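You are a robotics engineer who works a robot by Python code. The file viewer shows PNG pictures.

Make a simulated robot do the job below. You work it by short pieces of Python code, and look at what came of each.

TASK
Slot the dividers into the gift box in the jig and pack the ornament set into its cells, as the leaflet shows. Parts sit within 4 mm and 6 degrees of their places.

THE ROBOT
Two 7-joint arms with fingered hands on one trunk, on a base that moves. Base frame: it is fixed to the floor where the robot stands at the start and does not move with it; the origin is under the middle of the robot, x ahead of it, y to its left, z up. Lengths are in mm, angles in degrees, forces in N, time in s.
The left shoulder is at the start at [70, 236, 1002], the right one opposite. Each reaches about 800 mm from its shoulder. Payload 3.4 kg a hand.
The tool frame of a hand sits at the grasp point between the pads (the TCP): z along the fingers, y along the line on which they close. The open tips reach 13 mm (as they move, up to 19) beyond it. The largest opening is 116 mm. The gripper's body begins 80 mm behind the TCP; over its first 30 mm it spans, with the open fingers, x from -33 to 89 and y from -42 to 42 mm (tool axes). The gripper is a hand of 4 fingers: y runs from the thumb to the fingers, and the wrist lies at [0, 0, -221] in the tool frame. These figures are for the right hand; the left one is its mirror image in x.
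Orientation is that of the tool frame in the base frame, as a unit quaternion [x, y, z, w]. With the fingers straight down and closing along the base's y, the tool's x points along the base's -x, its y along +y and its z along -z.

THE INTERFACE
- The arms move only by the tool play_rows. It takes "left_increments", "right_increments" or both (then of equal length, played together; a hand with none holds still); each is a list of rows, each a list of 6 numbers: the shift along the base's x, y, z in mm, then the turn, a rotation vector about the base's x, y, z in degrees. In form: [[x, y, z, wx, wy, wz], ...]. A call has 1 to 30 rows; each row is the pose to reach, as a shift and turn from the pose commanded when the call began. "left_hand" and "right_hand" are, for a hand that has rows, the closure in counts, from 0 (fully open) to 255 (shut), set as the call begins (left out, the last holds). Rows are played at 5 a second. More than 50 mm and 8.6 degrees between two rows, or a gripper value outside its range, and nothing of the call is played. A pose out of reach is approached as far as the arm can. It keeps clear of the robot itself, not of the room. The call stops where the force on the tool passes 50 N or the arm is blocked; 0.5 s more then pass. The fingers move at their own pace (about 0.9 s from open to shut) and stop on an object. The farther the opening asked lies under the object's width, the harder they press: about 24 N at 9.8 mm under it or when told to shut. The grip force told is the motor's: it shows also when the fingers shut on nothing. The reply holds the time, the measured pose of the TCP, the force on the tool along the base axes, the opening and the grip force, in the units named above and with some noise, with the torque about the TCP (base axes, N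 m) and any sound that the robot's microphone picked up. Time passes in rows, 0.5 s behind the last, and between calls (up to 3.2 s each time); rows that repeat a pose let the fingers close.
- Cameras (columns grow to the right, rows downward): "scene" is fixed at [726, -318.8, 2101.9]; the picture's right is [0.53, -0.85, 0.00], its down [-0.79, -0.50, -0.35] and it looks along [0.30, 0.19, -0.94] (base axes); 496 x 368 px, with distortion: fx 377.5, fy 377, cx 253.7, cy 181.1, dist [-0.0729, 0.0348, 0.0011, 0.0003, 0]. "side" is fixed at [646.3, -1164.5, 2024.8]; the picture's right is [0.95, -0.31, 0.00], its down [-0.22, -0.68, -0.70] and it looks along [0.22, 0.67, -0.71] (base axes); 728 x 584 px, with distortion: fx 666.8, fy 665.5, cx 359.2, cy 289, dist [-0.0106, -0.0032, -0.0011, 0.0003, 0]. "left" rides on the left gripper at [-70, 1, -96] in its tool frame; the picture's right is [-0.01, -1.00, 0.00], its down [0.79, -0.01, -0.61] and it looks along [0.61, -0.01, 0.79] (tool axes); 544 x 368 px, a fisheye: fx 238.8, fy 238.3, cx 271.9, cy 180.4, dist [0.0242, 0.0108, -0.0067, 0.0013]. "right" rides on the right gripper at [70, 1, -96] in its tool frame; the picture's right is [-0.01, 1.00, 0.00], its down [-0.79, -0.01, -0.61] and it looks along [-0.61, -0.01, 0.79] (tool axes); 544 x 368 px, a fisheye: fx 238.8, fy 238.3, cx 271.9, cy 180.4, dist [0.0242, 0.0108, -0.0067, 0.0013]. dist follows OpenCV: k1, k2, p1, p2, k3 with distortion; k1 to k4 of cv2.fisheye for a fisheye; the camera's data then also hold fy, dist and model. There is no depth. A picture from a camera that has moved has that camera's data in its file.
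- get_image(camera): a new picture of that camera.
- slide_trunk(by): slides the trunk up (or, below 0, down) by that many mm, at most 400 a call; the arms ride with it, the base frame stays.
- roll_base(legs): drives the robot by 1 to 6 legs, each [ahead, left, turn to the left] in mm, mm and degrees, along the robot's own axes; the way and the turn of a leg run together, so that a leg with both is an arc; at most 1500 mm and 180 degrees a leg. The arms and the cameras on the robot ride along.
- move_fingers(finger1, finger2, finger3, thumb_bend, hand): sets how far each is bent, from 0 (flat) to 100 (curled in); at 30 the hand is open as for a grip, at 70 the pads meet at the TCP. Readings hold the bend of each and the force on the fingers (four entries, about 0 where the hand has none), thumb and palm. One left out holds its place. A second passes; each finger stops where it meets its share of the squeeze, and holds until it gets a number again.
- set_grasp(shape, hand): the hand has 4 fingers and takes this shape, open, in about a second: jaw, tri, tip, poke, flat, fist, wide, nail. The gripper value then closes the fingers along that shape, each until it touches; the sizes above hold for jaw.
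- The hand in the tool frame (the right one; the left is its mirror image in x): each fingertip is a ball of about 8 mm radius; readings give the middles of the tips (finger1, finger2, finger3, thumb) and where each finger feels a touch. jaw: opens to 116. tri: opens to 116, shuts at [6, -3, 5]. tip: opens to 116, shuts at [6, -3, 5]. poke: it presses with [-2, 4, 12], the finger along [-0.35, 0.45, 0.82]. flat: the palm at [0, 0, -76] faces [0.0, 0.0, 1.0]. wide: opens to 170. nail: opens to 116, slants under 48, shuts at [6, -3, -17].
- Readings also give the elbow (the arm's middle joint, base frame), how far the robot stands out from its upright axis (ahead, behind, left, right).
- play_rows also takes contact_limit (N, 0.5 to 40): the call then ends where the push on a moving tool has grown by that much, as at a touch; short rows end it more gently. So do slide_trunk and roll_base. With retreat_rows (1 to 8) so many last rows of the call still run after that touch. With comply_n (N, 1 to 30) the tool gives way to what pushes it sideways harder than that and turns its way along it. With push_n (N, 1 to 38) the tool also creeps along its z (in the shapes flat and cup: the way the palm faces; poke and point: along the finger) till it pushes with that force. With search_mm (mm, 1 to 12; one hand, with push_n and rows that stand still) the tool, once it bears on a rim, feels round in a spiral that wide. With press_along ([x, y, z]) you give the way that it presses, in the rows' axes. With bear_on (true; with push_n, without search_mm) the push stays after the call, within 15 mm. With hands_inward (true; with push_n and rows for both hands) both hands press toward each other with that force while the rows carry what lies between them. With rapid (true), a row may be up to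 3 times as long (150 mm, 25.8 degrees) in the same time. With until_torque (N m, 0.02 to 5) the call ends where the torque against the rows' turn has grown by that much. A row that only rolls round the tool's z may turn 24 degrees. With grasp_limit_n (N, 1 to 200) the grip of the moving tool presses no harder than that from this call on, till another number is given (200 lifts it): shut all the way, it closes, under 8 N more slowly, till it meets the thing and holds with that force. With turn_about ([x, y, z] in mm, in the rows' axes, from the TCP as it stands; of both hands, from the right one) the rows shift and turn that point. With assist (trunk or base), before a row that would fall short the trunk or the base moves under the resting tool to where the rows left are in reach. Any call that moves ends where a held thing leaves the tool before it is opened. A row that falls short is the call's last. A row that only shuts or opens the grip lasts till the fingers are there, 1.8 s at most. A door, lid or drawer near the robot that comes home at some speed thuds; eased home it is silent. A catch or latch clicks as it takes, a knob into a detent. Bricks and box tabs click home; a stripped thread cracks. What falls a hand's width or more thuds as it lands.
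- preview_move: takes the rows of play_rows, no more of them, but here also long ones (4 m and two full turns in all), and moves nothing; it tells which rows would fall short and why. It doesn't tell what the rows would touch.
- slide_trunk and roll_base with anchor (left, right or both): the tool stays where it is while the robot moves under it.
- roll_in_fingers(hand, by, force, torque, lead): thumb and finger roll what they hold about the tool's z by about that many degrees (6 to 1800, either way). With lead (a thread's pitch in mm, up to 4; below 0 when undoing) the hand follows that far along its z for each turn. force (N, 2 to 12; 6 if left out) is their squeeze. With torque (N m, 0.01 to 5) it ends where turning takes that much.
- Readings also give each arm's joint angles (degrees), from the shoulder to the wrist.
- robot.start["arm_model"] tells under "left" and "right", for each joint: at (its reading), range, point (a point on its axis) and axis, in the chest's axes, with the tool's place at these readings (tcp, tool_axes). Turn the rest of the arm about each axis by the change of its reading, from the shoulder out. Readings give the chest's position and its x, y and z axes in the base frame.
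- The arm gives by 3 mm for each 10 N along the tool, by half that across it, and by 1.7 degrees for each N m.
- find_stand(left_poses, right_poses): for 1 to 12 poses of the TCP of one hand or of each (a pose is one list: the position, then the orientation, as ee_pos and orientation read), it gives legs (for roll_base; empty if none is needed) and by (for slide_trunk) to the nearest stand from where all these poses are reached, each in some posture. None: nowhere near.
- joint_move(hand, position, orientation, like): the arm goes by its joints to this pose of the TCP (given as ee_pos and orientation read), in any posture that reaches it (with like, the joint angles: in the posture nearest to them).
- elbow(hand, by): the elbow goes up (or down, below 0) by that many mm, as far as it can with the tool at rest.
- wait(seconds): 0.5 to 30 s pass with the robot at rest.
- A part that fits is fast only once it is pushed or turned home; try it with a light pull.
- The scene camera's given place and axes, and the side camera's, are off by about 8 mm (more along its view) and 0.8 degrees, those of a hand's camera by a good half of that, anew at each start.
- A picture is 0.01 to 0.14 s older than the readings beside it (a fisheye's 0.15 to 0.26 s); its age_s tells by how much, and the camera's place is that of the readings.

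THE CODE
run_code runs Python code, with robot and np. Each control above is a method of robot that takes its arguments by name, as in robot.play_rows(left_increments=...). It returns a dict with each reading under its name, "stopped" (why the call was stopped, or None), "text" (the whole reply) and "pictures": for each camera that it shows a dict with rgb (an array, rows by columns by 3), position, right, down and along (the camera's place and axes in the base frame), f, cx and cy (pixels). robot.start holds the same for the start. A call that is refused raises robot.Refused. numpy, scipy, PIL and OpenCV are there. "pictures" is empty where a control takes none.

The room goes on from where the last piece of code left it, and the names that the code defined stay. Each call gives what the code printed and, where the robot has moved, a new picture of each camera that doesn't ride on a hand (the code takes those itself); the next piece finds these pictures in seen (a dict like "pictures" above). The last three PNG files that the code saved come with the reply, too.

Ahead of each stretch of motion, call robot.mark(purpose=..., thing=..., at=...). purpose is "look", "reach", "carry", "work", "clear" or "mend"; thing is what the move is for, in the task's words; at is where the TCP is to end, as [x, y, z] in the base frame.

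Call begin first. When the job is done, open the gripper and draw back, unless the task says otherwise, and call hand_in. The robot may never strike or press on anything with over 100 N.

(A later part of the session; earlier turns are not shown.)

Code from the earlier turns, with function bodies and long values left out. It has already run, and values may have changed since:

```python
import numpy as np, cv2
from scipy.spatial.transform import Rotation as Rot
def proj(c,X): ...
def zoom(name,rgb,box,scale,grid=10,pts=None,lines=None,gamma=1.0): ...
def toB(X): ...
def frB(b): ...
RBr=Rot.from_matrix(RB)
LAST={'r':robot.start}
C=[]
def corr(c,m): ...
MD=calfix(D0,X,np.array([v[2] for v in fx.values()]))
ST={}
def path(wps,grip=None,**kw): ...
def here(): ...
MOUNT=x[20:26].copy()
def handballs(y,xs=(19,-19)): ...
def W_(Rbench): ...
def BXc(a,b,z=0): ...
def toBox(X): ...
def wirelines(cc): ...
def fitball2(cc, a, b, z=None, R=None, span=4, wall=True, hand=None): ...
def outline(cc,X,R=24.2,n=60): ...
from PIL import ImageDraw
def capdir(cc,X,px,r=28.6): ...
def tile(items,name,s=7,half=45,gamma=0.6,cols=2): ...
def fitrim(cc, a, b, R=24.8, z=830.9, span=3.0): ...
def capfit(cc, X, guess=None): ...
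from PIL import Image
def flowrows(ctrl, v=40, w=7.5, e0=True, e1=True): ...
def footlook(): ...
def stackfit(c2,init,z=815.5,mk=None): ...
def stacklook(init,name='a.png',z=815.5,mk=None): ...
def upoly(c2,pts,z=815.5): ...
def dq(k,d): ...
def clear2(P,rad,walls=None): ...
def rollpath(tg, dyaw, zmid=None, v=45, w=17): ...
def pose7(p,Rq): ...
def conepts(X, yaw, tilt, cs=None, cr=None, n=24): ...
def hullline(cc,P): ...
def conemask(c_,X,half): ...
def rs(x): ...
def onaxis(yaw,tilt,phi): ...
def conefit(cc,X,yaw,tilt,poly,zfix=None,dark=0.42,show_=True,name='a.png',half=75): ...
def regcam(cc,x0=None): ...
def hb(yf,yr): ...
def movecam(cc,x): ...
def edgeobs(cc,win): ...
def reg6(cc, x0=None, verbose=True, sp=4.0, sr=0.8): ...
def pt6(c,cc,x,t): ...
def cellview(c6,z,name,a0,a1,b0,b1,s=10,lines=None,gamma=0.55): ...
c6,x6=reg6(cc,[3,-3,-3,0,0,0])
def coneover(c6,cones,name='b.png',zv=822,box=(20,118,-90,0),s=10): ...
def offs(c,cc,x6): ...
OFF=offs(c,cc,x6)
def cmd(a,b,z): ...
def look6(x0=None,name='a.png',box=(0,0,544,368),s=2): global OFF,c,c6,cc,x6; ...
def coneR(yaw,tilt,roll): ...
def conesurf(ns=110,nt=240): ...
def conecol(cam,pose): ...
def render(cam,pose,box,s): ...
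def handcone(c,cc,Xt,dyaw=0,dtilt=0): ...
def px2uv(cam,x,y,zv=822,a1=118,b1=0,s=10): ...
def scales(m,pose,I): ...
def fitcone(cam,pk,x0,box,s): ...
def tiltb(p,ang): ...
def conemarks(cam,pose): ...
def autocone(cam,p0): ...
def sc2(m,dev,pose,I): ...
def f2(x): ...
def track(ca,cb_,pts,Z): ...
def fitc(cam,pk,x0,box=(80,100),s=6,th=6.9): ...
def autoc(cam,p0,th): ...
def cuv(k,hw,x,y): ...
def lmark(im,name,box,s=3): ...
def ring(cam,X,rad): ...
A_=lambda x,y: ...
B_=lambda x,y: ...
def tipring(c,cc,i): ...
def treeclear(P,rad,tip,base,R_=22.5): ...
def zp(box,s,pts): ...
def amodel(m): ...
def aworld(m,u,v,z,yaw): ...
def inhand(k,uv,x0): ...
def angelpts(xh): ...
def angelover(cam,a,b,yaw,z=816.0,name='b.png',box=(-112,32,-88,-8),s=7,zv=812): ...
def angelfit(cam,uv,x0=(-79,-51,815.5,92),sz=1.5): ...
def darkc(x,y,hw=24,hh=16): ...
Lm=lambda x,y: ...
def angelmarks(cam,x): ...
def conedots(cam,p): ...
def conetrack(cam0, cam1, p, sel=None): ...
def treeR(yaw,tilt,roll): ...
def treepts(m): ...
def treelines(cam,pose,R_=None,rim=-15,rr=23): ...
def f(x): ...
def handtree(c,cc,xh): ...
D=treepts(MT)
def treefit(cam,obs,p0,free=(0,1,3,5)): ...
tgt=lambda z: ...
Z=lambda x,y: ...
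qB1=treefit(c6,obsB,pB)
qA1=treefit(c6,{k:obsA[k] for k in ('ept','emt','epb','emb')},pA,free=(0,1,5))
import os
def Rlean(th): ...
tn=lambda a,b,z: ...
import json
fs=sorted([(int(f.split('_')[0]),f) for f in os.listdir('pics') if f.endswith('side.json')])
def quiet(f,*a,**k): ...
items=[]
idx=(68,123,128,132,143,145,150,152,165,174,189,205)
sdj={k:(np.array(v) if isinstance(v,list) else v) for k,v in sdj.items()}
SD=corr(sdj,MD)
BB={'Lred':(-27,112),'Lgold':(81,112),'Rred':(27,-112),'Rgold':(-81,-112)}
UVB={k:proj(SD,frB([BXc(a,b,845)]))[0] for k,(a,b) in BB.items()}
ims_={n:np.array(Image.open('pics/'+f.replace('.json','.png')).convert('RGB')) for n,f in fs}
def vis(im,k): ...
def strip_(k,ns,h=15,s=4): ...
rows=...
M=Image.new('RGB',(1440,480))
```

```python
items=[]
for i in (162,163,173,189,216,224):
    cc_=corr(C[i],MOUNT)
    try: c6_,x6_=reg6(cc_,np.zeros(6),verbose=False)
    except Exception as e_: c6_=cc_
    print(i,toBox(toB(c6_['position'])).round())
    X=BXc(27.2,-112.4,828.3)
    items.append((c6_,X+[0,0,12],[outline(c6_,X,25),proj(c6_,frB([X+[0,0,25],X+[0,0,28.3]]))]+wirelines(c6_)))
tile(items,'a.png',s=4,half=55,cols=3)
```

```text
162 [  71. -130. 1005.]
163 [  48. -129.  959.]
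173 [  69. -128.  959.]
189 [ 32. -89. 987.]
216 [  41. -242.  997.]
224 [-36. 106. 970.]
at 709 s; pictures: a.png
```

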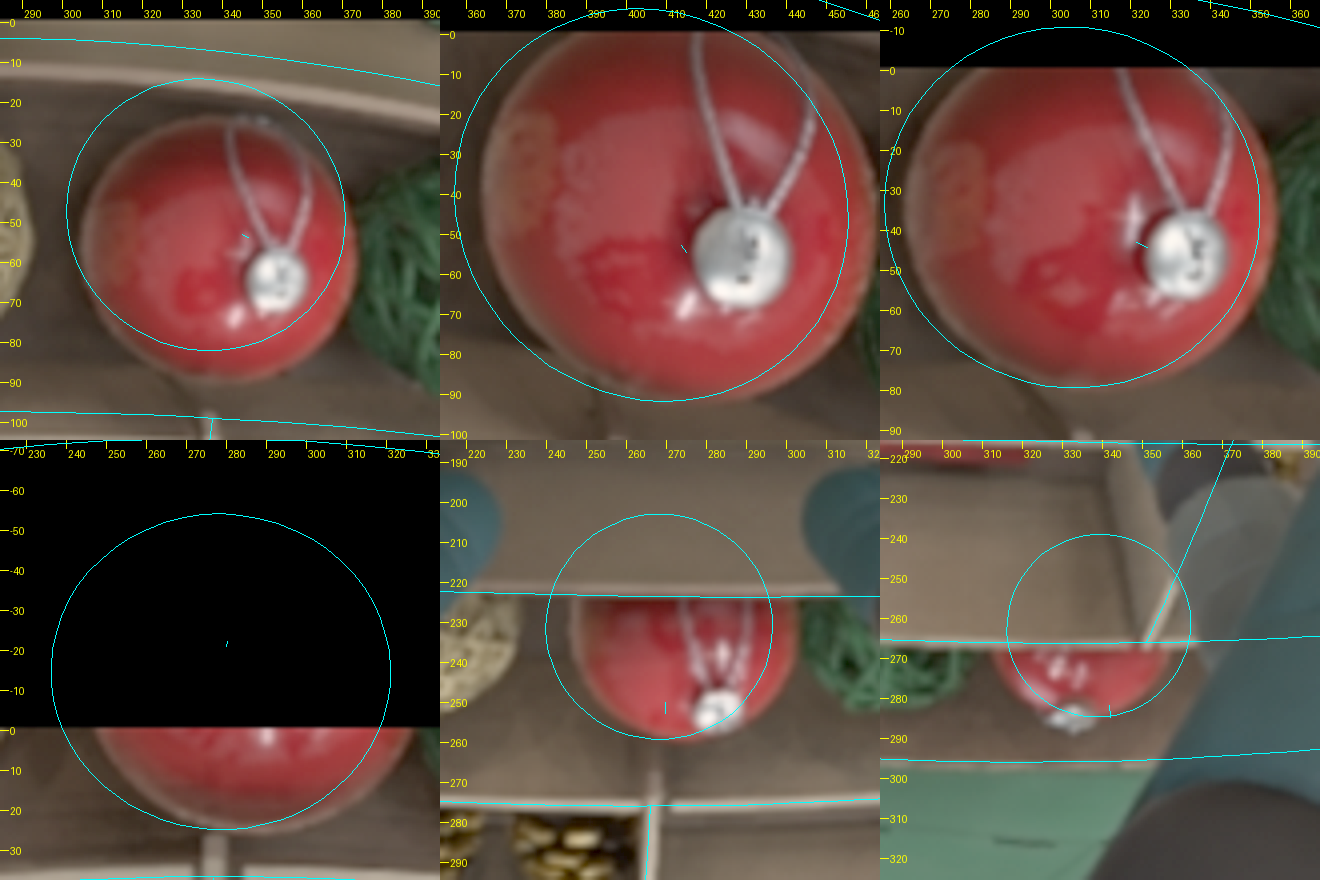

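```python
c=C[224]; cc=corr(c,MOUNT); c6,x6=reg6(cc,x6)
zoom('a.png',c['rgb'],(180,70,360,200),7,grid=10,gamma=0.6)
for q in (qA1,qB1): print({k:((proj(c6,frB(treeR(*q[3:]).apply([D[k]])+q[:3]))[0]-[180,70]+0.5)*7).round().tolist() for k in D})
```

```text
reg6 [1.28, 1.54, -0.09, -0.26, 0.24, 0.38] {'a-108': (59, -0.1), 'a28': (16, 0.7), 'a108': (29, -0.3), 'b-81': (14, -0.2), 'b-14': (25, 0.5), 'b81': (58, -0.1)} rms 0.22
{'ept': [154.0, 382.0], 'epb': [167.0, 269.0], 'emt': [119.0, 213.0], 'emb': [139.0, 108.0], 'ipt': [357.0, 363.0], 'ipb': [354.0, 252.0], 'imt': [339.0, 191.0], 'imb': [339.0, 89.0], 'tip': [1210.0, 198.0]}
{'ept': [197.0, 750.0], 'epb': [205.0, 626.0], 'emt': [172.0, 624.0], 'emb': [184.0, 501.0], 'ipt': [374.0, 739.0], 'ipb': [370.0, 617.0], 'imt': [364.0, 612.0], 'imb': [362.0, 490.0], 'tip': [1129.0, 584.0]}
at 709 s; pictures: a.png
```

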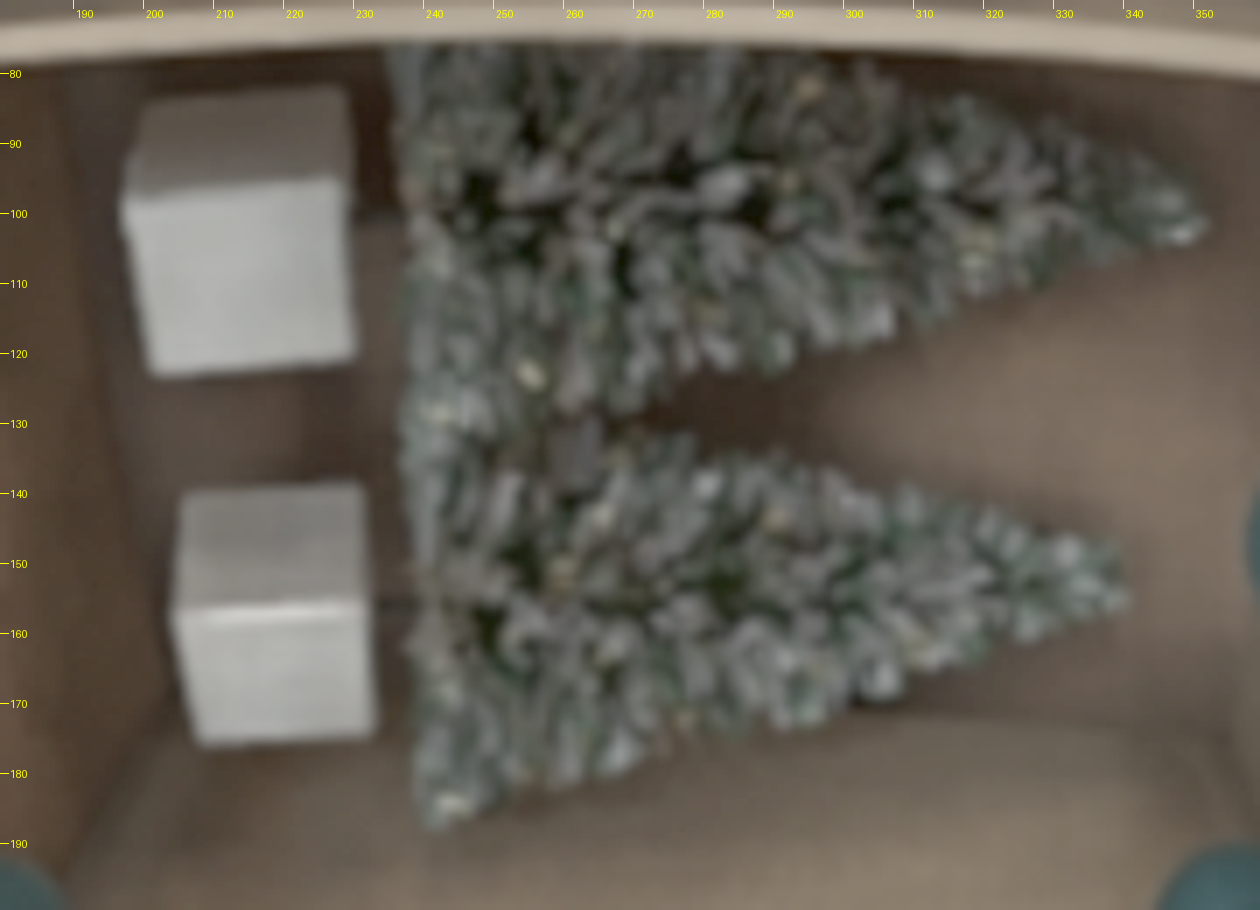

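```python
p0=here(); d=np.array([0.5,0,-25.0])
r=path([(p0+d*f,ST['cR']) for f in (0.2,0.55,0.85,1)],contact_limit=3)
```

```text
t 710.0 stop None | est [869.6  70.7 851.2] [-89.89, -3.39, -0.17] meas [869.4  70.8 851.4] F [-0.5  0.2 -0.5] M [-0.01, -0.05, 0.01] gap 91.2 grip 0.0 ff [0.0, 0.0, 0.0, 0.1, 0.1, 0.1]
   tips [[18.5, 52.9, 5.2], [-19.0, 51.7, 5.5], [-18.5, -53.0, 4.9], [18.4, -52.9, 5.1]] q [42.8, 53.6, -45.2, 109.9, 70.0, -101.9, 90.0] chest 1138.8 base [387.2 -71.9] 46.0
at 710 s; pictures: scene, side
```

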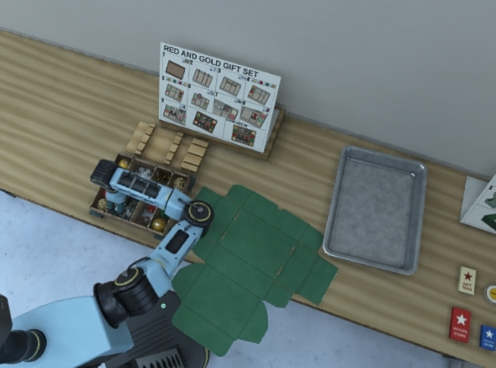

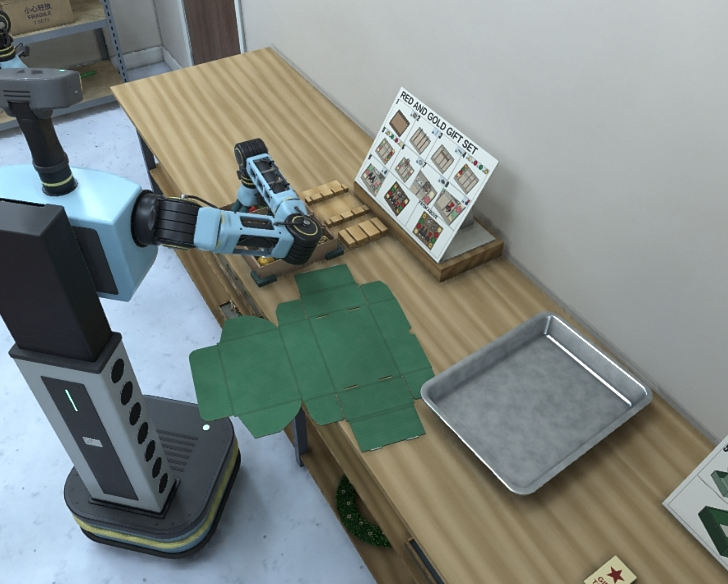

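```python
look6()
```

```text
shot 225
   reg6 [1.82, 0.53, -0.18, -0.3, 0.11, -0.02] {'a-108': (51, -0.0), 'a28': (1, 0.2), 'a108': (35, -0.2), 'b-81': (6, -0.2), 'b-14': (37, 0.3), 'b81': (52, -0.0)} rms 0.22
tcp [-45.4  30.2 851.5] OFF [1.4 0.1 0.4]
tips [[7.0, 48.8, 842.9], [5.9, 11.3, 843.0], [-98.6, 11.6, 849.9], [-98.6, 48.5, 849.4]]
at 710 s; pictures: a.png
```

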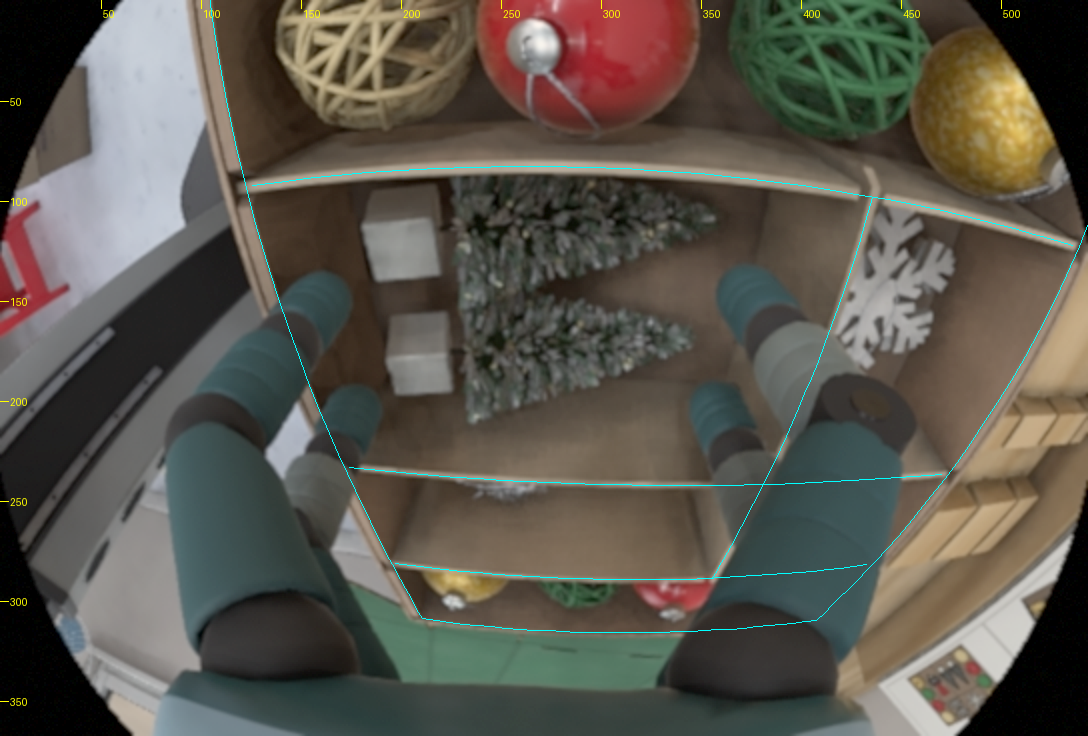

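```python
p0=here()
r=path([(p0+d,ST['cR']) for d in ([0,0.4,-4.5],[0,0.7,-8.5],[0.3,0.7,-9.5],[1.6,0.3,-9.5],[2.8,0,-9.5],[2.8,0,-9.5])],contact_limit=3)
```

```text
t 711.6 stop None | est [873.5  70.7 841.6] [-89.88, -3.37, -0.18] meas [873.9  70.7 841.7] F [-1.  -0.5  0. ] M [0.03, 0.02, 0.02] gap 91.3 grip 0.0 ff [0.0, 0.1, 0.1, 0.0, 0.1, 0.1]
   tips [[18.5, 52.9, 5.2], [-19.0, 51.7, 5.5], [-18.5, -53.0, 4.9], [18.4, -52.9, 5.1]] q [42.0, 53.4, -45.7, 108.7, 69.0, -100.6, 88.9] chest 1138.8 base [387.2 -71.9] 46.0
at 712 s; pictures: scene, side
```

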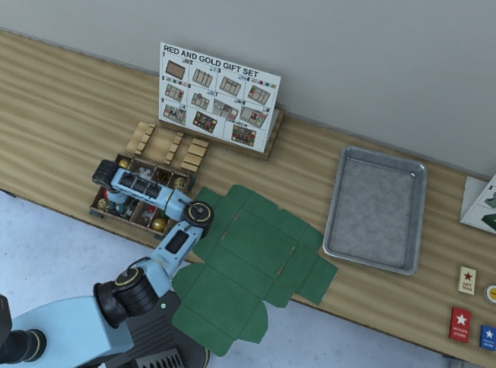

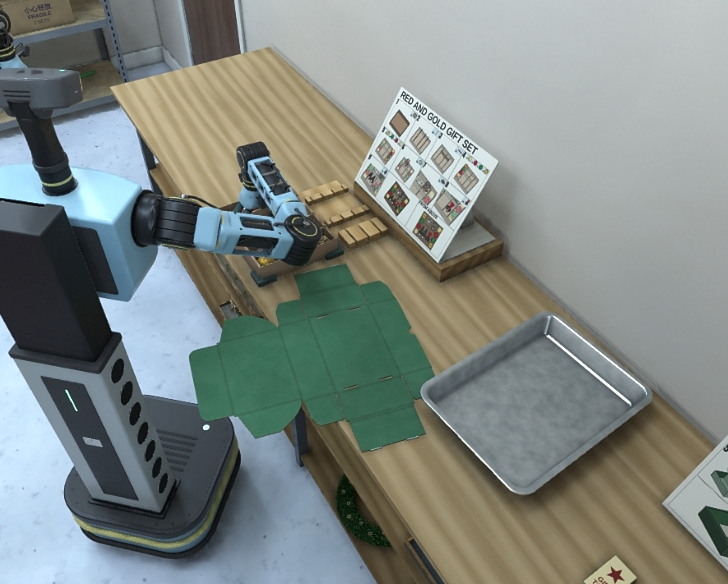

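```python
look6()
pA=np.r_[BXc(-81.2,56.4,826.5),90,12.1,-13]; pB=np.r_[BXc(-81.2,10.6,826.5),90,12.1,-13]
zoom('b.png',c['rgb'],(160,80,370,230),6,grid=10,gamma=0.6,lines=treelines(c6,pA)+treelines(c6,pB))
for q in (pA,pB): print({k:((proj(c6,frB(treeR(*q[3:]).apply([D[k]])+q[:3]))[0]-[160,80]+0.5)*6).round().tolist() for k in D})
```

```text
shot 226
   reg6 [1.47, 1.23, -2.74, -0.22, 0.14, -0.02] {'a-108': (50, -0.1), 'a28': (3, 0.7), 'a108': (36, -0.3), 'b-81': (3, -0.1), 'b-14': (45, 0.2), 'b81': (47, -0.0)} rms 0.25
tcp [-41.9  31.  839.2] OFF [ 1.7  0.9 -2.4]
tips [[10.6, 49.6, 830.6], [9.4, 12.1, 830.7], [-95.1, 12.4, 837.7], [-95.0, 49.3, 837.2]]
{'ept': [96.0, 443.0], 'epb': [122.0, 309.0], 'emt': [38.0, 274.0], 'emb': [76.0, 147.0], 'ipt': [307.0, 420.0], 'ipb': [314.0, 288.0], 'imt': [271.0, 245.0], 'imb': [285.0, 121.0], 'tip': [1219.0, 217.0]}
{'ept': [204.0, 814.0], 'epb': [211.0, 674.0], 'emt': [158.0, 713.0], 'emb': [172.0, 567.0], 'ipt': [378.0, 798.0], 'ipb': [374.0, 658.0], 'imt': [350.0, 695.0], 'imb': [350.0, 549.0], 'tip': [1141.0, 597.0]}
at 712 s; pictures: a.png, b.png
```

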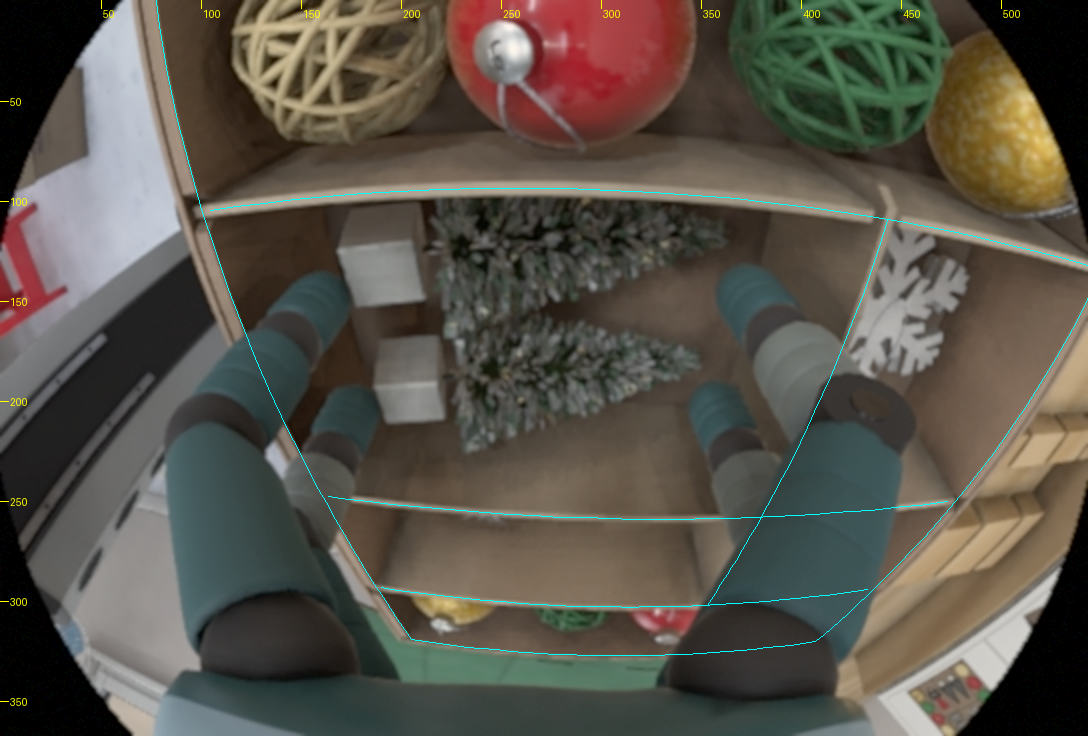

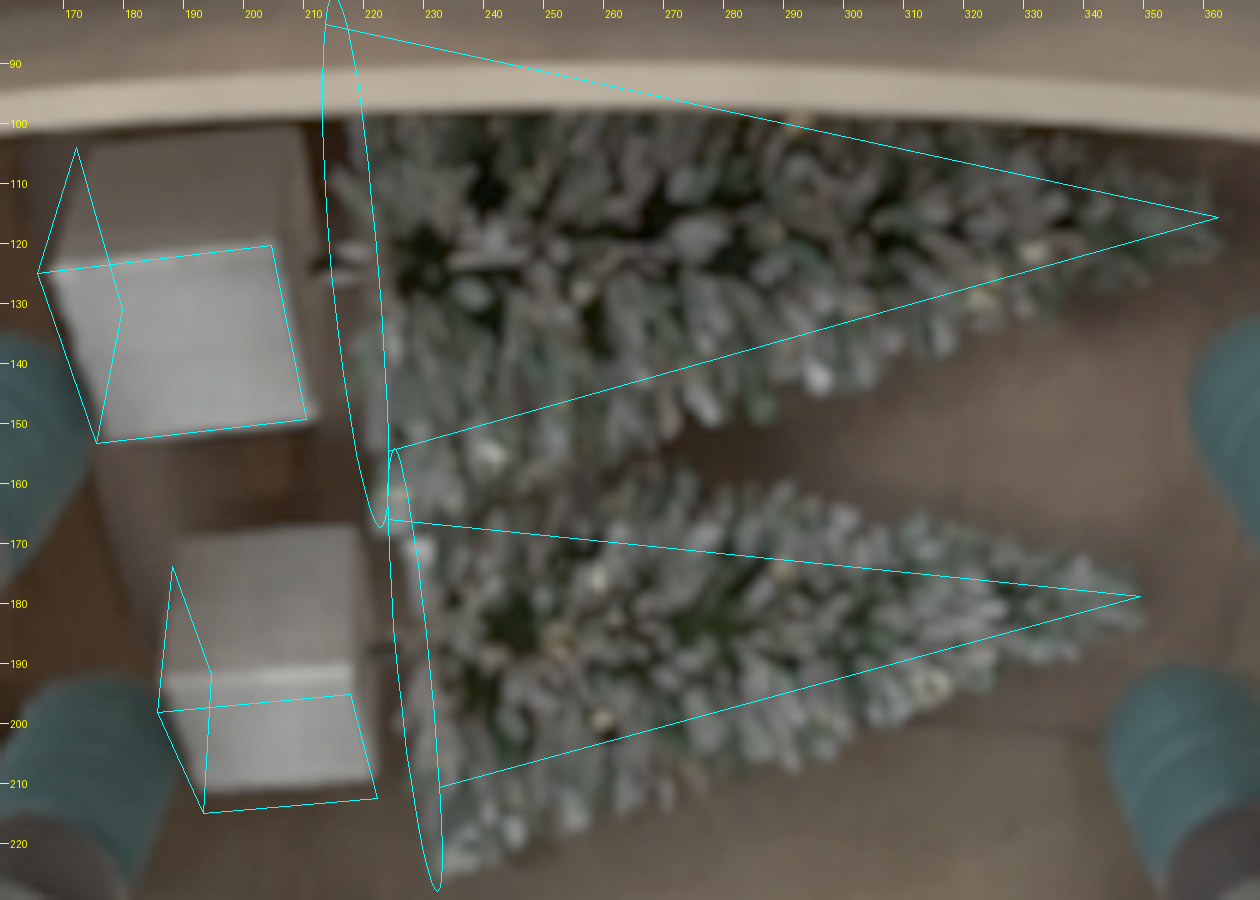

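```python
Z=lambda x,y:(160+x/6-0.5,80+y/6-0.5)
obsB={'ept':Z(202,793),'emt':Z(165,684),'ipt':Z(380,778),'imt':Z(355,667),'emb':Z(178,538),'imb':Z(358,523),'tip':Z(1146,600)}
for fr in ((0,1,3,5),(0,1,2,3,5)): qB=treefit(c6,obsB,pB,free=fr)
obsA={'ept':Z(101,440),'emt':Z(48,270),'ipt':Z(317,418),'imt':Z(280,243),'emb':Z(88,146),'imb':Z(299,122),'tip':Z(1224,226)}
for fr in ((0,1,3,5),(0,1,2,3,5)): qA=treefit(c6,obsA,pA,free=fr)
Z=lambda x,y:(180+x/7-0.5,70+y/7-0.5)
c6_,_=reg6(corr(C[224],MOUNT),[1.3,1.5,0,-0.26,0.24,0.38],verbose=False)
for fr in ((0,1,3,5),(0,1,2,3,5)):
    treefit(c6_,{'ept':Z(196,747),'emt':Z(170,616),'ipt':Z(378,737),'imt':Z(366,605),'emb':Z(183,492),'imb':Z(363,481),'tip':Z(1134,580)},pB,free=fr)
    treefit(c6_,{'ept':Z(152,379),'emt':Z(119,200),'ipt':Z(358,359),'imt':Z(340,178),'emb':Z(142,100),'imb':Z(346,86),'tip':Z(1210,210)},pA,free=fr)
```

```text
cube [-80.2  13.9 826.5] ang [ 87.8  12.1 -11.6] tip [ 12.7  10.3 806.6] rms 0.34
cube [-80.3  13.6 826.1] ang [ 87.9  12.1 -11.6] tip [ 12.5  10.1 806.2] rms 0.31
cube [-80.3  56.5 826.5] ang [ 89.4  12.1 -12. ] tip [ 12.6  55.5 806.6] rms 0.26
cube [-80.4  56.4 826.2] ang [ 89.4  12.1 -12.1] tip [ 12.5  55.4 806.3] rms 0.24
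cube [-84.2  13.9 826.5] ang [ 87.6  12.1 -11.2] tip [  8.6  10.  806.6] rms 0.3
cube [-82.4  56.4 826.5] ang [ 88.9  12.1 -11.5] tip [ 10.5  54.7 806.6] rms 0.3
cube [-84.   14.5 827.5] ang [ 87.5  12.1 -11.2] tip [  8.9  10.5 807.6] rms 0.22
cube [-82.4  56.5 826.8] ang [ 88.9  12.1 -11.5] tip [ 10.6  54.7 806.9] rms 0.29
at 712 s; pictures: none, as the robot has not moved
```

```python
RP=Rot.from_euler('x',-7,degrees=True)*Rlean(7); o1=np.array([18.5,52.9,5.2])
print([np.round(RP.apply(np.array(t)-o1),1).tolist() for t in c['tips']])
t1_=lambda a,b,z: cmd(a,b,z)-RP.apply(o1)
p0=here(); R0=ST['cR']; R1=W_(RP); hv=t1_(87,98.7,879)
robot.mark(purpose='clear',thing='tree',at=[float(v) for v in frB(p0+[-1,0,45])])
up=[(p0+d,R0) for d in ([-1.2,0,1.5],[-1.5,0,10],[-1,0,27])]
save_=dict(ST); ST['cp']=frB(up[-1][0])
wps=up+flowrows([(p0+[0,0,62],R0),(hv+[-15,-10,22],R1),(hv,R1)],v=24,w=5,e0=False); ST.update(save_)
for p_,Rw in wps:
    H=handballs(53); P=(RBr.inv()*Rw).apply(H[:,:3])+toBox(p_)+OFF; print(toBox(p_).round(),round(float((P[:,2]-H[:,3]).min()),1),min(clear2(P,H[:,3])))
```

```text
[[0.0, 0.0, 0.0], [-1.2, -37.2, 4.4], [-105.1, -35.1, 17.6], [-105.0, 1.5, 12.9]]
[-45.  30. 843.] 824.6 2.8
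[-45.  30. 852.] 833.1 3.4
[-45.  30. 869.] 850.1 6.6
[-41.  32. 888.] 869.6 19.9
[-29.  40. 903.] 883.4 30.0
[-13.  50. 910.] 889.0 36.7
[  4.  61. 912.] 889.4 35.9
[ 20.  72. 907.] 883.9 31.2
[ 30.  79. 900.] 875.7 25.4
[ 33.  81. 895.] 871.2 22.6
at 712 s; pictures: none, as the robot has not moved
```

```python
robot.mark(purpose='mend',thing='gold bauble',at=[float(v) for v in frB(t1_(87,98.7,864))])
r=path(wps)
```

```text
t 714.2 stop None | est [949.5 121.5 895.4] [-90.01, -7.02, -7.09] meas [949.3 121.6 895.6] F [-0.2 -0.8 -0.2] M [-0.02, -0.03, 0.02] gap 91.3 grip 0.1 ff [0.0, 0.1, 0.0, 0.0, 0.0, 0.0]
   tips [[18.5, 52.9, 5.2], [-19.0, 51.7, 5.5], [-18.5, -53.0, 4.9], [18.4, -52.9, 5.1]] q [70.9, 40.5, -63.7, 74.1, 77.3, -107.2, 76.7] chest 1138.6 base [387.2 -71.9] 46.0
at 714 s; pictures: scene, side
```

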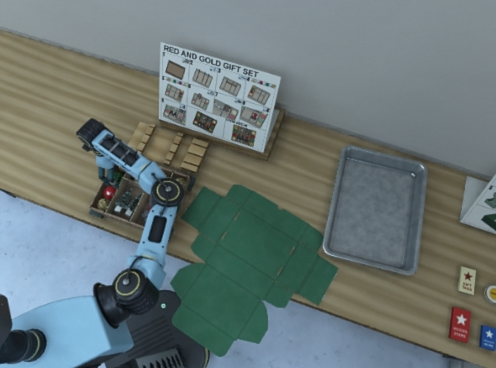

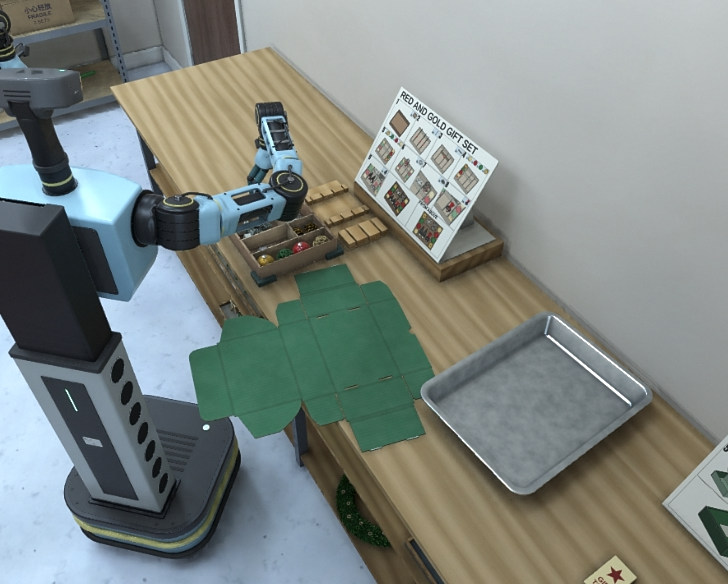

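```python
def bauble(a,b,guess=None,name='b.png',half=55,s=7,z=828.3):
    X,e=fitrim(c6,a,b,z=z); px=capfit(c6,X,guess); n=capdir(c6,X,px,28.3); print('   cap at',toBox(X+n*28.3).round(1),'px',px.round(1))
    e1=np.cross(n,[1,0,0]); e1/=np.linalg.norm(e1); e2=np.cross(n,e1); t=np.linspace(0,2*np.pi,30)[:,None]
    tile([(c6,X+[0,0,14],[outline(c6,X,25),proj(c6,frB(X+n*28.3+5.3*(np.cos(t)*e1+np.sin(t)*e2))),proj(c6,frB([X+[0,0,25],X+[0,0,28.3]]))])],name,s=s,half=half,cols=1); return X,n
look6()
Xg,ng=bauble(82,107,guess=proj(c6,frB([BXc(86.1,99.9,855.4)]))[0])
```

```text
shot 227
   reg6 [1.31, 2.99, -1.74, -0.58, 0.21, -0.04] {'a-108': (37, 0.0), 'a28': (68, 0.0), 'a108': (48, -0.1), 'b-14': (33, -0.1), 'b81': (40, 0.0), 'b142': (28, 0.0)} rms 0.23
tcp [ 33.8  83.2 894.6] OFF [ 0.7  2.2 -0.7]
tips [[85.7, 99.9, 880.4], [84.4, 62.7, 885.3], [-19.4, 65.1, 898.9], [-19.3, 101.7, 893.7]]
   rim: in box [ 81.9 107.4] R 25.0 inliers 91 of 100
   cap tilt toward u 10.6, toward v -16.1
   cap at [ 87.1  99.5 855. ] px [364.1 121.5]
at 714 s; pictures: a.png, b.png
```

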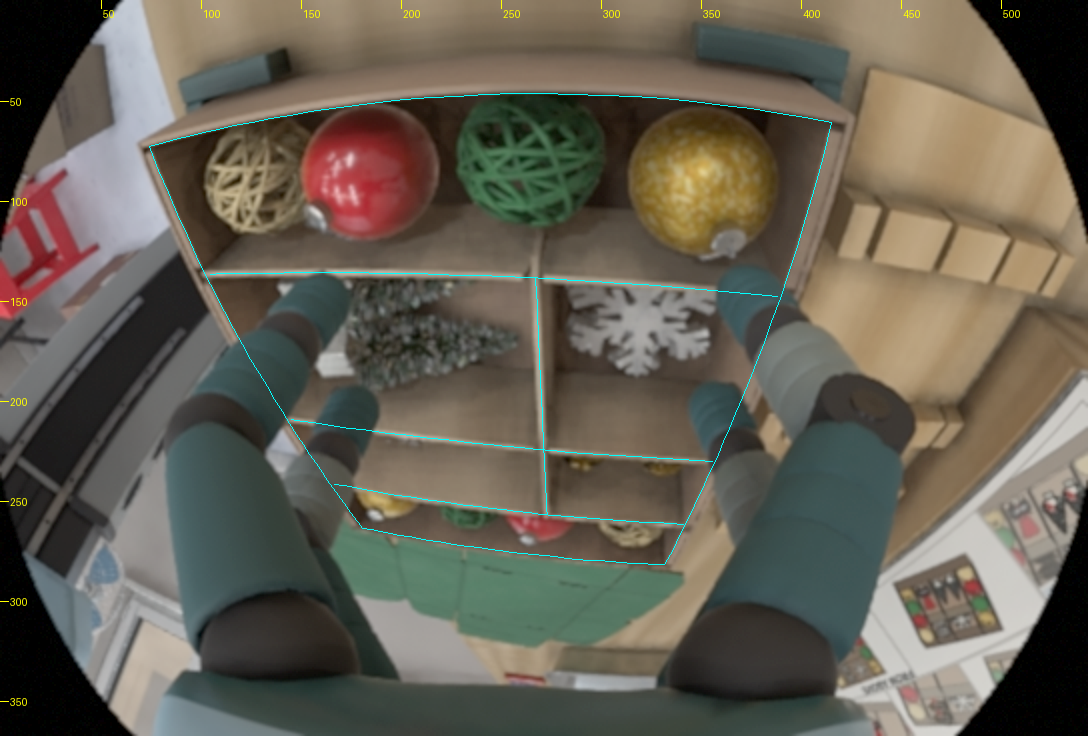

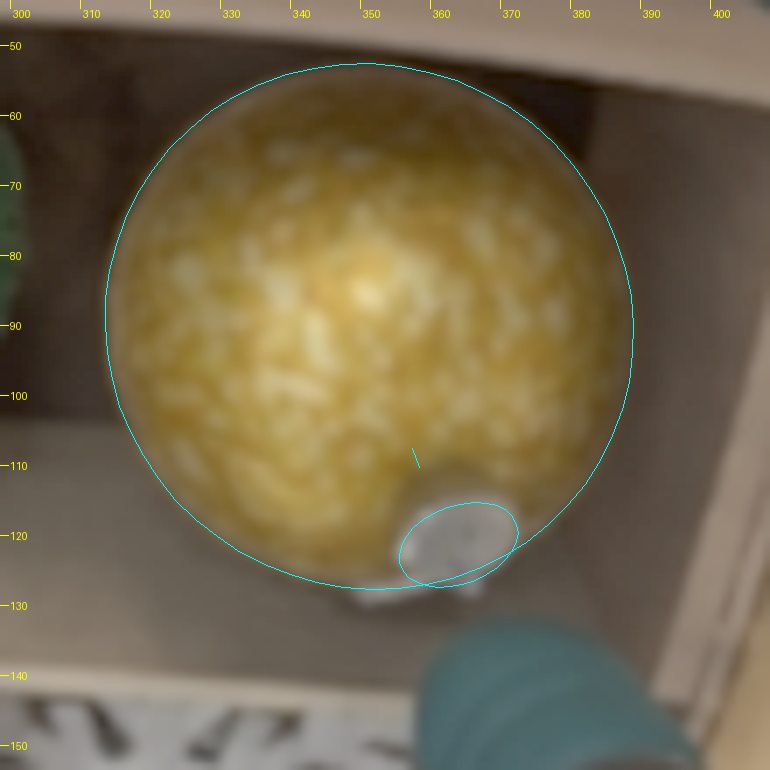

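```python
c6n=c6
rays_=[]
for i in (123,128,143,224,227):
    c6,_=reg6(corr(C[i],MOUNT),np.zeros(6),verbose=False); print(i,toBox(toB(c6['position'])).round())
    X,e=fitrim(c6,82,107,z=828.3); g=proj(c6,frB([BXc(86.5,99.8,855.2)]))[0]; px=capfit(c6,X,g) if i!=224 else np.array([499.5,74]); 
    for rr_ in (28.3,29.3): capdir(c6,X,px,rr_)
c6=c6n
for a,b in ((25,112),(-81.7,110)): fitball2(c6,a,b,z=827.6)
X,e=fitrim(c6,-33,108,z=828.3); px=capfit(c6,X,proj(c6,frB([BXc(-43,104.3,854.6)]))[0]); capdir(c6,X,px,28.3); capdir(c6,X,px,29.3)
```

```text
123 [ 86. 107. 966.]
   rim: in box [ 82.8 107.5] R 24.8 inliers 73 of 75
   cap tilt toward u 11.3, toward v -11.6
   cap tilt toward u 10.9, toward v -11.1
128 [ 83. 110. 957.]
   rim: in box [ 82.8 107.8] R 24.8 inliers 80 of 84
   cap tilt toward u 11.3, toward v -11.8
   cap tilt toward u 10.8, toward v -11.2
143 [ 66. 111. 971.]
   rim: in box [ 83.6 106.8] R 24.8 inliers 73 of 80
   cap tilt toward u 13.1, toward v -13.5
   cap tilt toward u 12.2, toward v -12.9
224 [-36. 106. 970.]
   rim: in box [ 82. 107.] R 24.9 inliers 104 of 115
   cap tilt toward u 8.3, toward v -14.5
   cap tilt toward u 5.5, toward v -13.9
227 [ 50. 169. 978.]
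   rim: in box [ 81.9 107.4] R 25.0 inliers 91 of 100
   cap tilt toward u 10.6, toward v -16.1
   cap tilt toward u 9.4, toward v -14.0
   ball [941.4 153.6 827.6] R 24.0 inliers 76 of 82
   in box [ 25.  113.1] inliers 63 of 72 wanted 25 112
   ball [834.8 150.3 827.6] R 24.8 inliers 36 of 66
   in box [-82.1 110.4] inliers 29 of 53 wanted -81.7 110
   rim: in box [-33.8 108.6] R 25.1 inliers 81 of 92
   cap tilt toward u -21.4, toward v -10.5
   cap tilt toward u -18.0, toward v -8.3
at 714 s; pictures: none, as the robot has not moved
```

```python
p0=here(); d=np.array([2.0,0.15,-13.0])
r=path([(p0+d*f,ST['cR']) for f in ([0.5,0.5,0.3],[1,1,0.7],[1,1,0.95],[1,1,1])],contact_limit=3)
```

```text
t 715.5 stop None | est [952.4 121.  882.1] [-90.0, -7.02, -7.08] meas [952.6 120.8 882.1] F [-0.  -0.2  0.3] M [-0.04, -0.03, -0.05] gap 91.3 grip 0.1 ff [0.1, 0.1, 0.0, 0.1, 0.0, 0.0]
   tips [[18.5, 52.9, 5.2], [-19.0, 51.7, 5.5], [-18.5, -53.0, 4.9], [18.4, -52.9, 5.1]] q [69.5, 40.6, -63.9, 73.6, 76.6, -105.6, 75.9] chest 1138.6 base [387.2 -71.9] 46.0
at 715 s; pictures: scene, side
```

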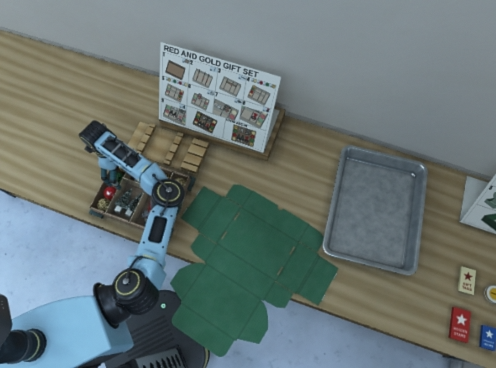

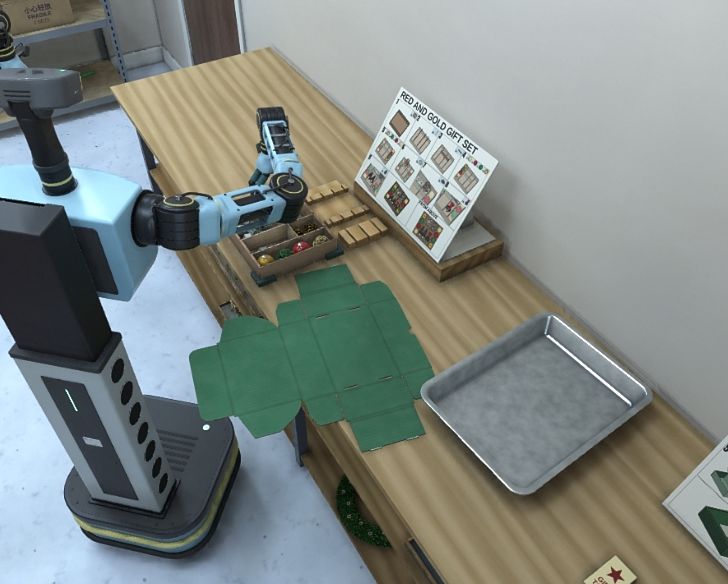

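```python
def tipview(a,b,nn=None,half=55,s=7,k=0):
    X,e=fitrim(c6,a,b,z=828.3); tp=BXc(*pt6(c,cc,x6,c['tips'][k])); L=[outline(c6,X,25),outline(c6,tp,8),proj(c6,frB([X+[0,0,25],X+[0,0,29.7]]))]
    if nn is not None:
        n=np.array([nn[0]-toBox(X)[0],nn[1]-toBox(X)[1]])/-25; n=np.r_[np.sin(n),0]; n[2]=np.sqrt(1-n@n)
        e1=np.cross(n,[1,0,0]); e1/=np.linalg.norm(e1); e2=np.cross(n,e1); t=np.linspace(0,2*np.pi,30)[:,None]
        L.append(proj(c6,frB(X+n*29.7+5.3*(np.cos(t)*e1+np.sin(t)*e2)))); q=tp-X; print('   tilt by rolling',np.degrees(np.arcsin(n[:2])).round(1),'tip over cap',round(q@n-37.7,1),'off',(q-(q@n)*n).round(1))
    tile([(c6,X+[0,0,18],L)],'b.png',s=s,half=half,cols=1); return X
look6(); X=tipview(82,107.4,(78,112.8))
```

```text
shot 228
   reg6 [0.6, 2.74, -2.48, -0.45, 0.16, -0.11] {'a-108': (34, 0.0), 'a28': (67, 0.0), 'a108': (46, -0.1), 'b-14': (26, -0.1), 'b81': (34, 0.1), 'b142': (24, 0.0)} rms 0.2
tcp [ 36.   82.7 880.4] OFF [ 0.5  1.8 -1.8]
tips [[87.8, 99.4, 866.3], [86.5, 62.2, 871.0], [-17.3, 64.6, 884.5], [-17.1, 101.2, 879.5]]
   rim: in box [ 82.1 107.5] R 25.0 inliers 83 of 88
   tilt by rolling [  9.3 -12.3] tip over cap 1.5 off [-0.6  0.2  0.2]
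at 715 s; pictures: a.png, b.png
```

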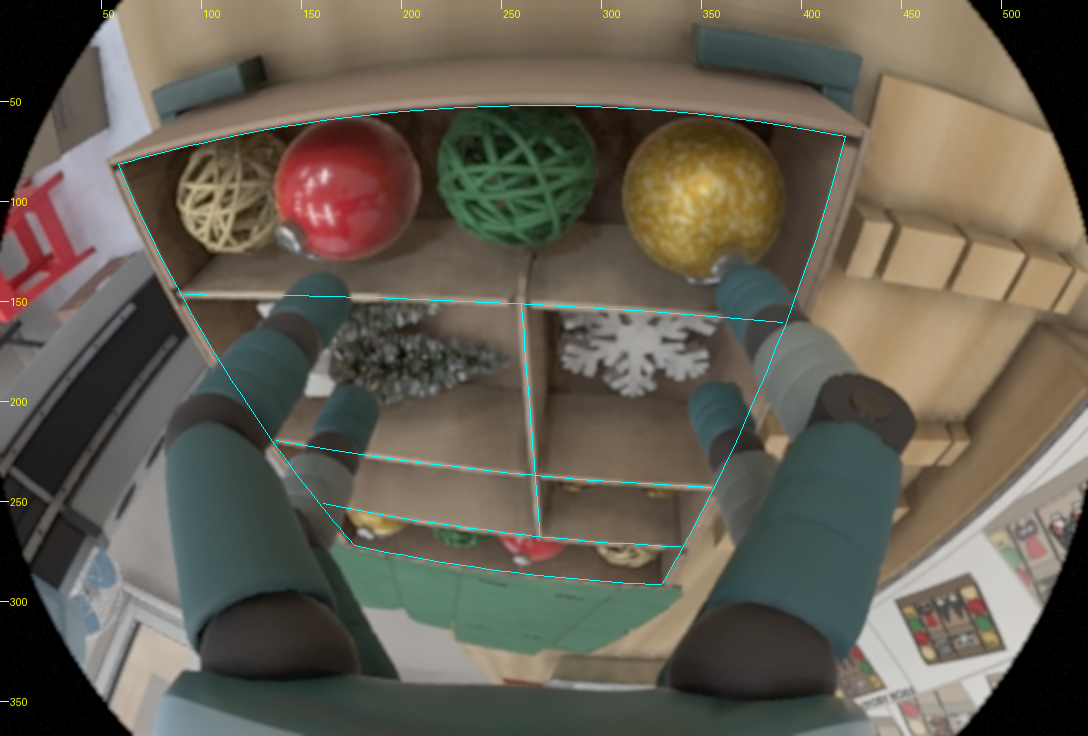

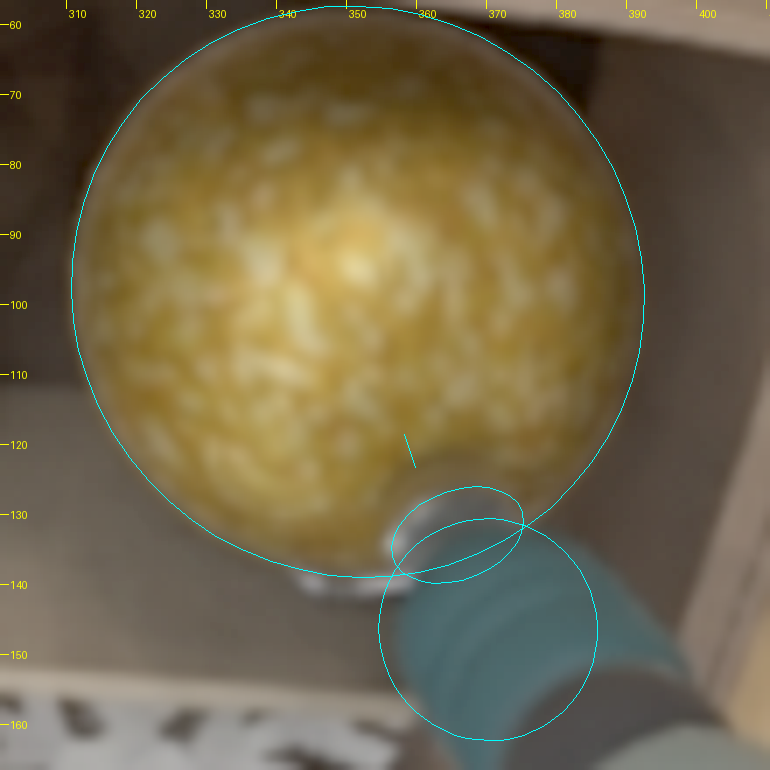

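```python
print([k for k in LAST['r'].keys() if k.startswith('right')])
ffk=[k for k in LAST['r'].keys() if k.startswith('right') and 'force' in k and np.size(LAST['r'][k])==6][0]; print(ffk)
def touchdown(first,step=0.8,n=5,need=0.7,k=0,side=(0,0)):
    for j in range(n):
        d=np.array([side[0],side[1],-first]) if j==0 else np.array([0,0,-step])
        r=path([(here()+d,ST['cR'])],quiet=True); f_=np.array(r[ffk]); print(round(float(toB(ST['p'])[2]),1),f_.round(1),r.get('right_touch'))
        if f_.max()>=need: break
    return r
r=touchdown(2.3,side=(0,0.4))
```

```text
['right_ee_pos', 'right_orientation', 'right_force', 'right_moment', 'right_finger_gap', 'right_gripper_force', 'right_shape', 'right_bend', 'right_finger forces', 'right_fingertips', 'right_joint angles', 'right_elbow', "right joints allow a turn about the tool's z of"]
right_finger forces
879.7 [0.  0.  0.1 0.  0.1 0. ] None
879.1 [0.1 0.  0.  0.  0.  0. ] None
878.6 [0.  0.  0.1 0.  0.1 0. ] None
878.4 [0.4 0.1 0.  0.  0.1 0. ] [[20.9, 53.0, 12.6], None, None, None]
876.9 [1.1 0.  0.  0.  0.1 0. ] [[21.2, 52.9, 12.2], None, None, None]
at 718 s; pictures: scene, side
```

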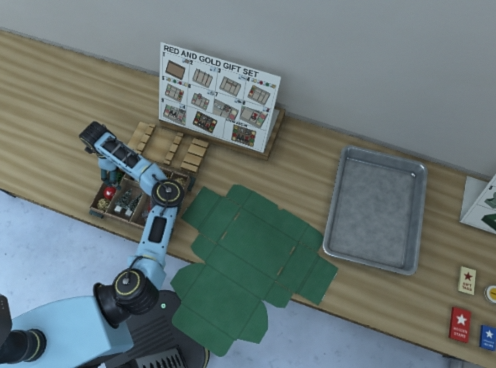

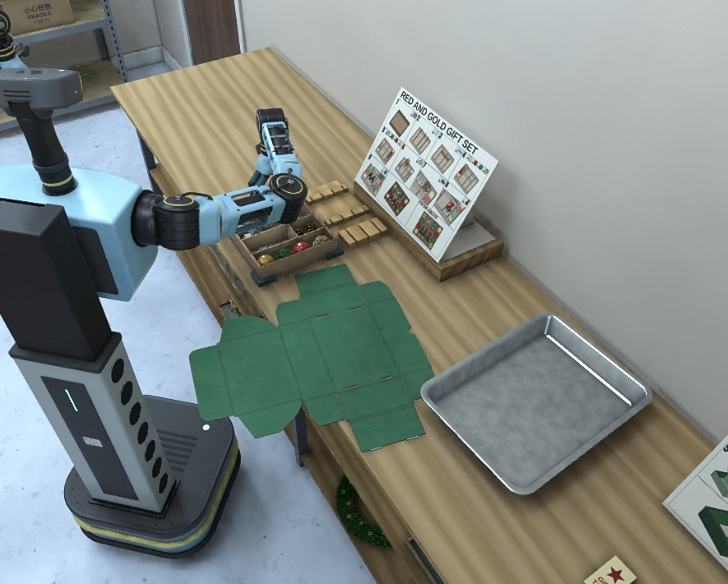

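```python
def rollit(d,dz,n=7):
    p0=here(); ks=(1-np.cos(np.linspace(0,np.pi,n+1)[1:]))/2
    r=path([(p0+[d[0]*k,d[1]*k,dz*(2*k-k*k)],ST['cR']) for k in ks],quiet=True); print(np.round(r[ffk],1),r.get('right_touch'),r['stopped']); return r
r=rollit((-5.8,10.6),0.7)
```

```text
[1.8 0.  0.  0.  0.1 0.1] [[20.1, 53.6, 11.6], None, None, None] None
at 720 s; pictures: scene, side
```

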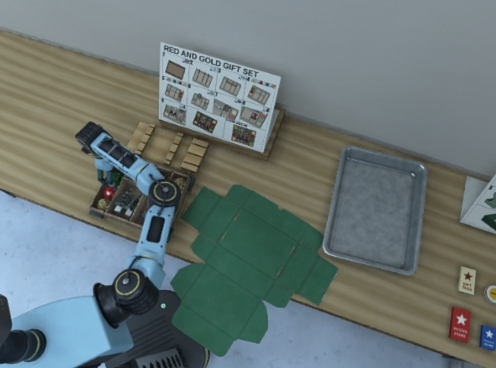

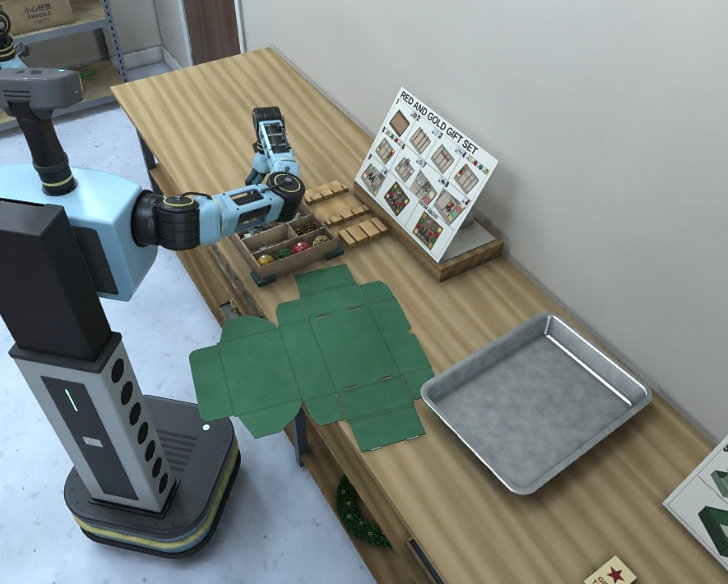

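```python
look6(); X=tipview(79.5,112.4,(78,112.8))
```

```text
shot 229
   reg6 [1.36, 2.26, -2.05, -0.41, 0.05, -0.15] {'a-108': (36, 0.0), 'a28': (68, -0.0), 'a108': (50, -0.0), 'b-14': (15, -0.0), 'b81': (26, -0.0), 'b142': (24, 0.1)} rms 0.27
tcp [ 30.9  93.1 876.6] OFF [ 1.4  1.6 -1.3]
tips [[82.8, 109.8, 862.8], [81.5, 72.6, 867.5], [-22.4, 75.1, 880.5], [-22.2, 111.6, 875.5]]
   rim: in box [ 79.9 112.1] R 25.0 inliers 60 of 66
   tilt by rolling [ 4.3 -1.7] tip over cap -3.0 off [ 0.4 -1.2 -0.1]
at 720 s; pictures: a.png, b.png
```

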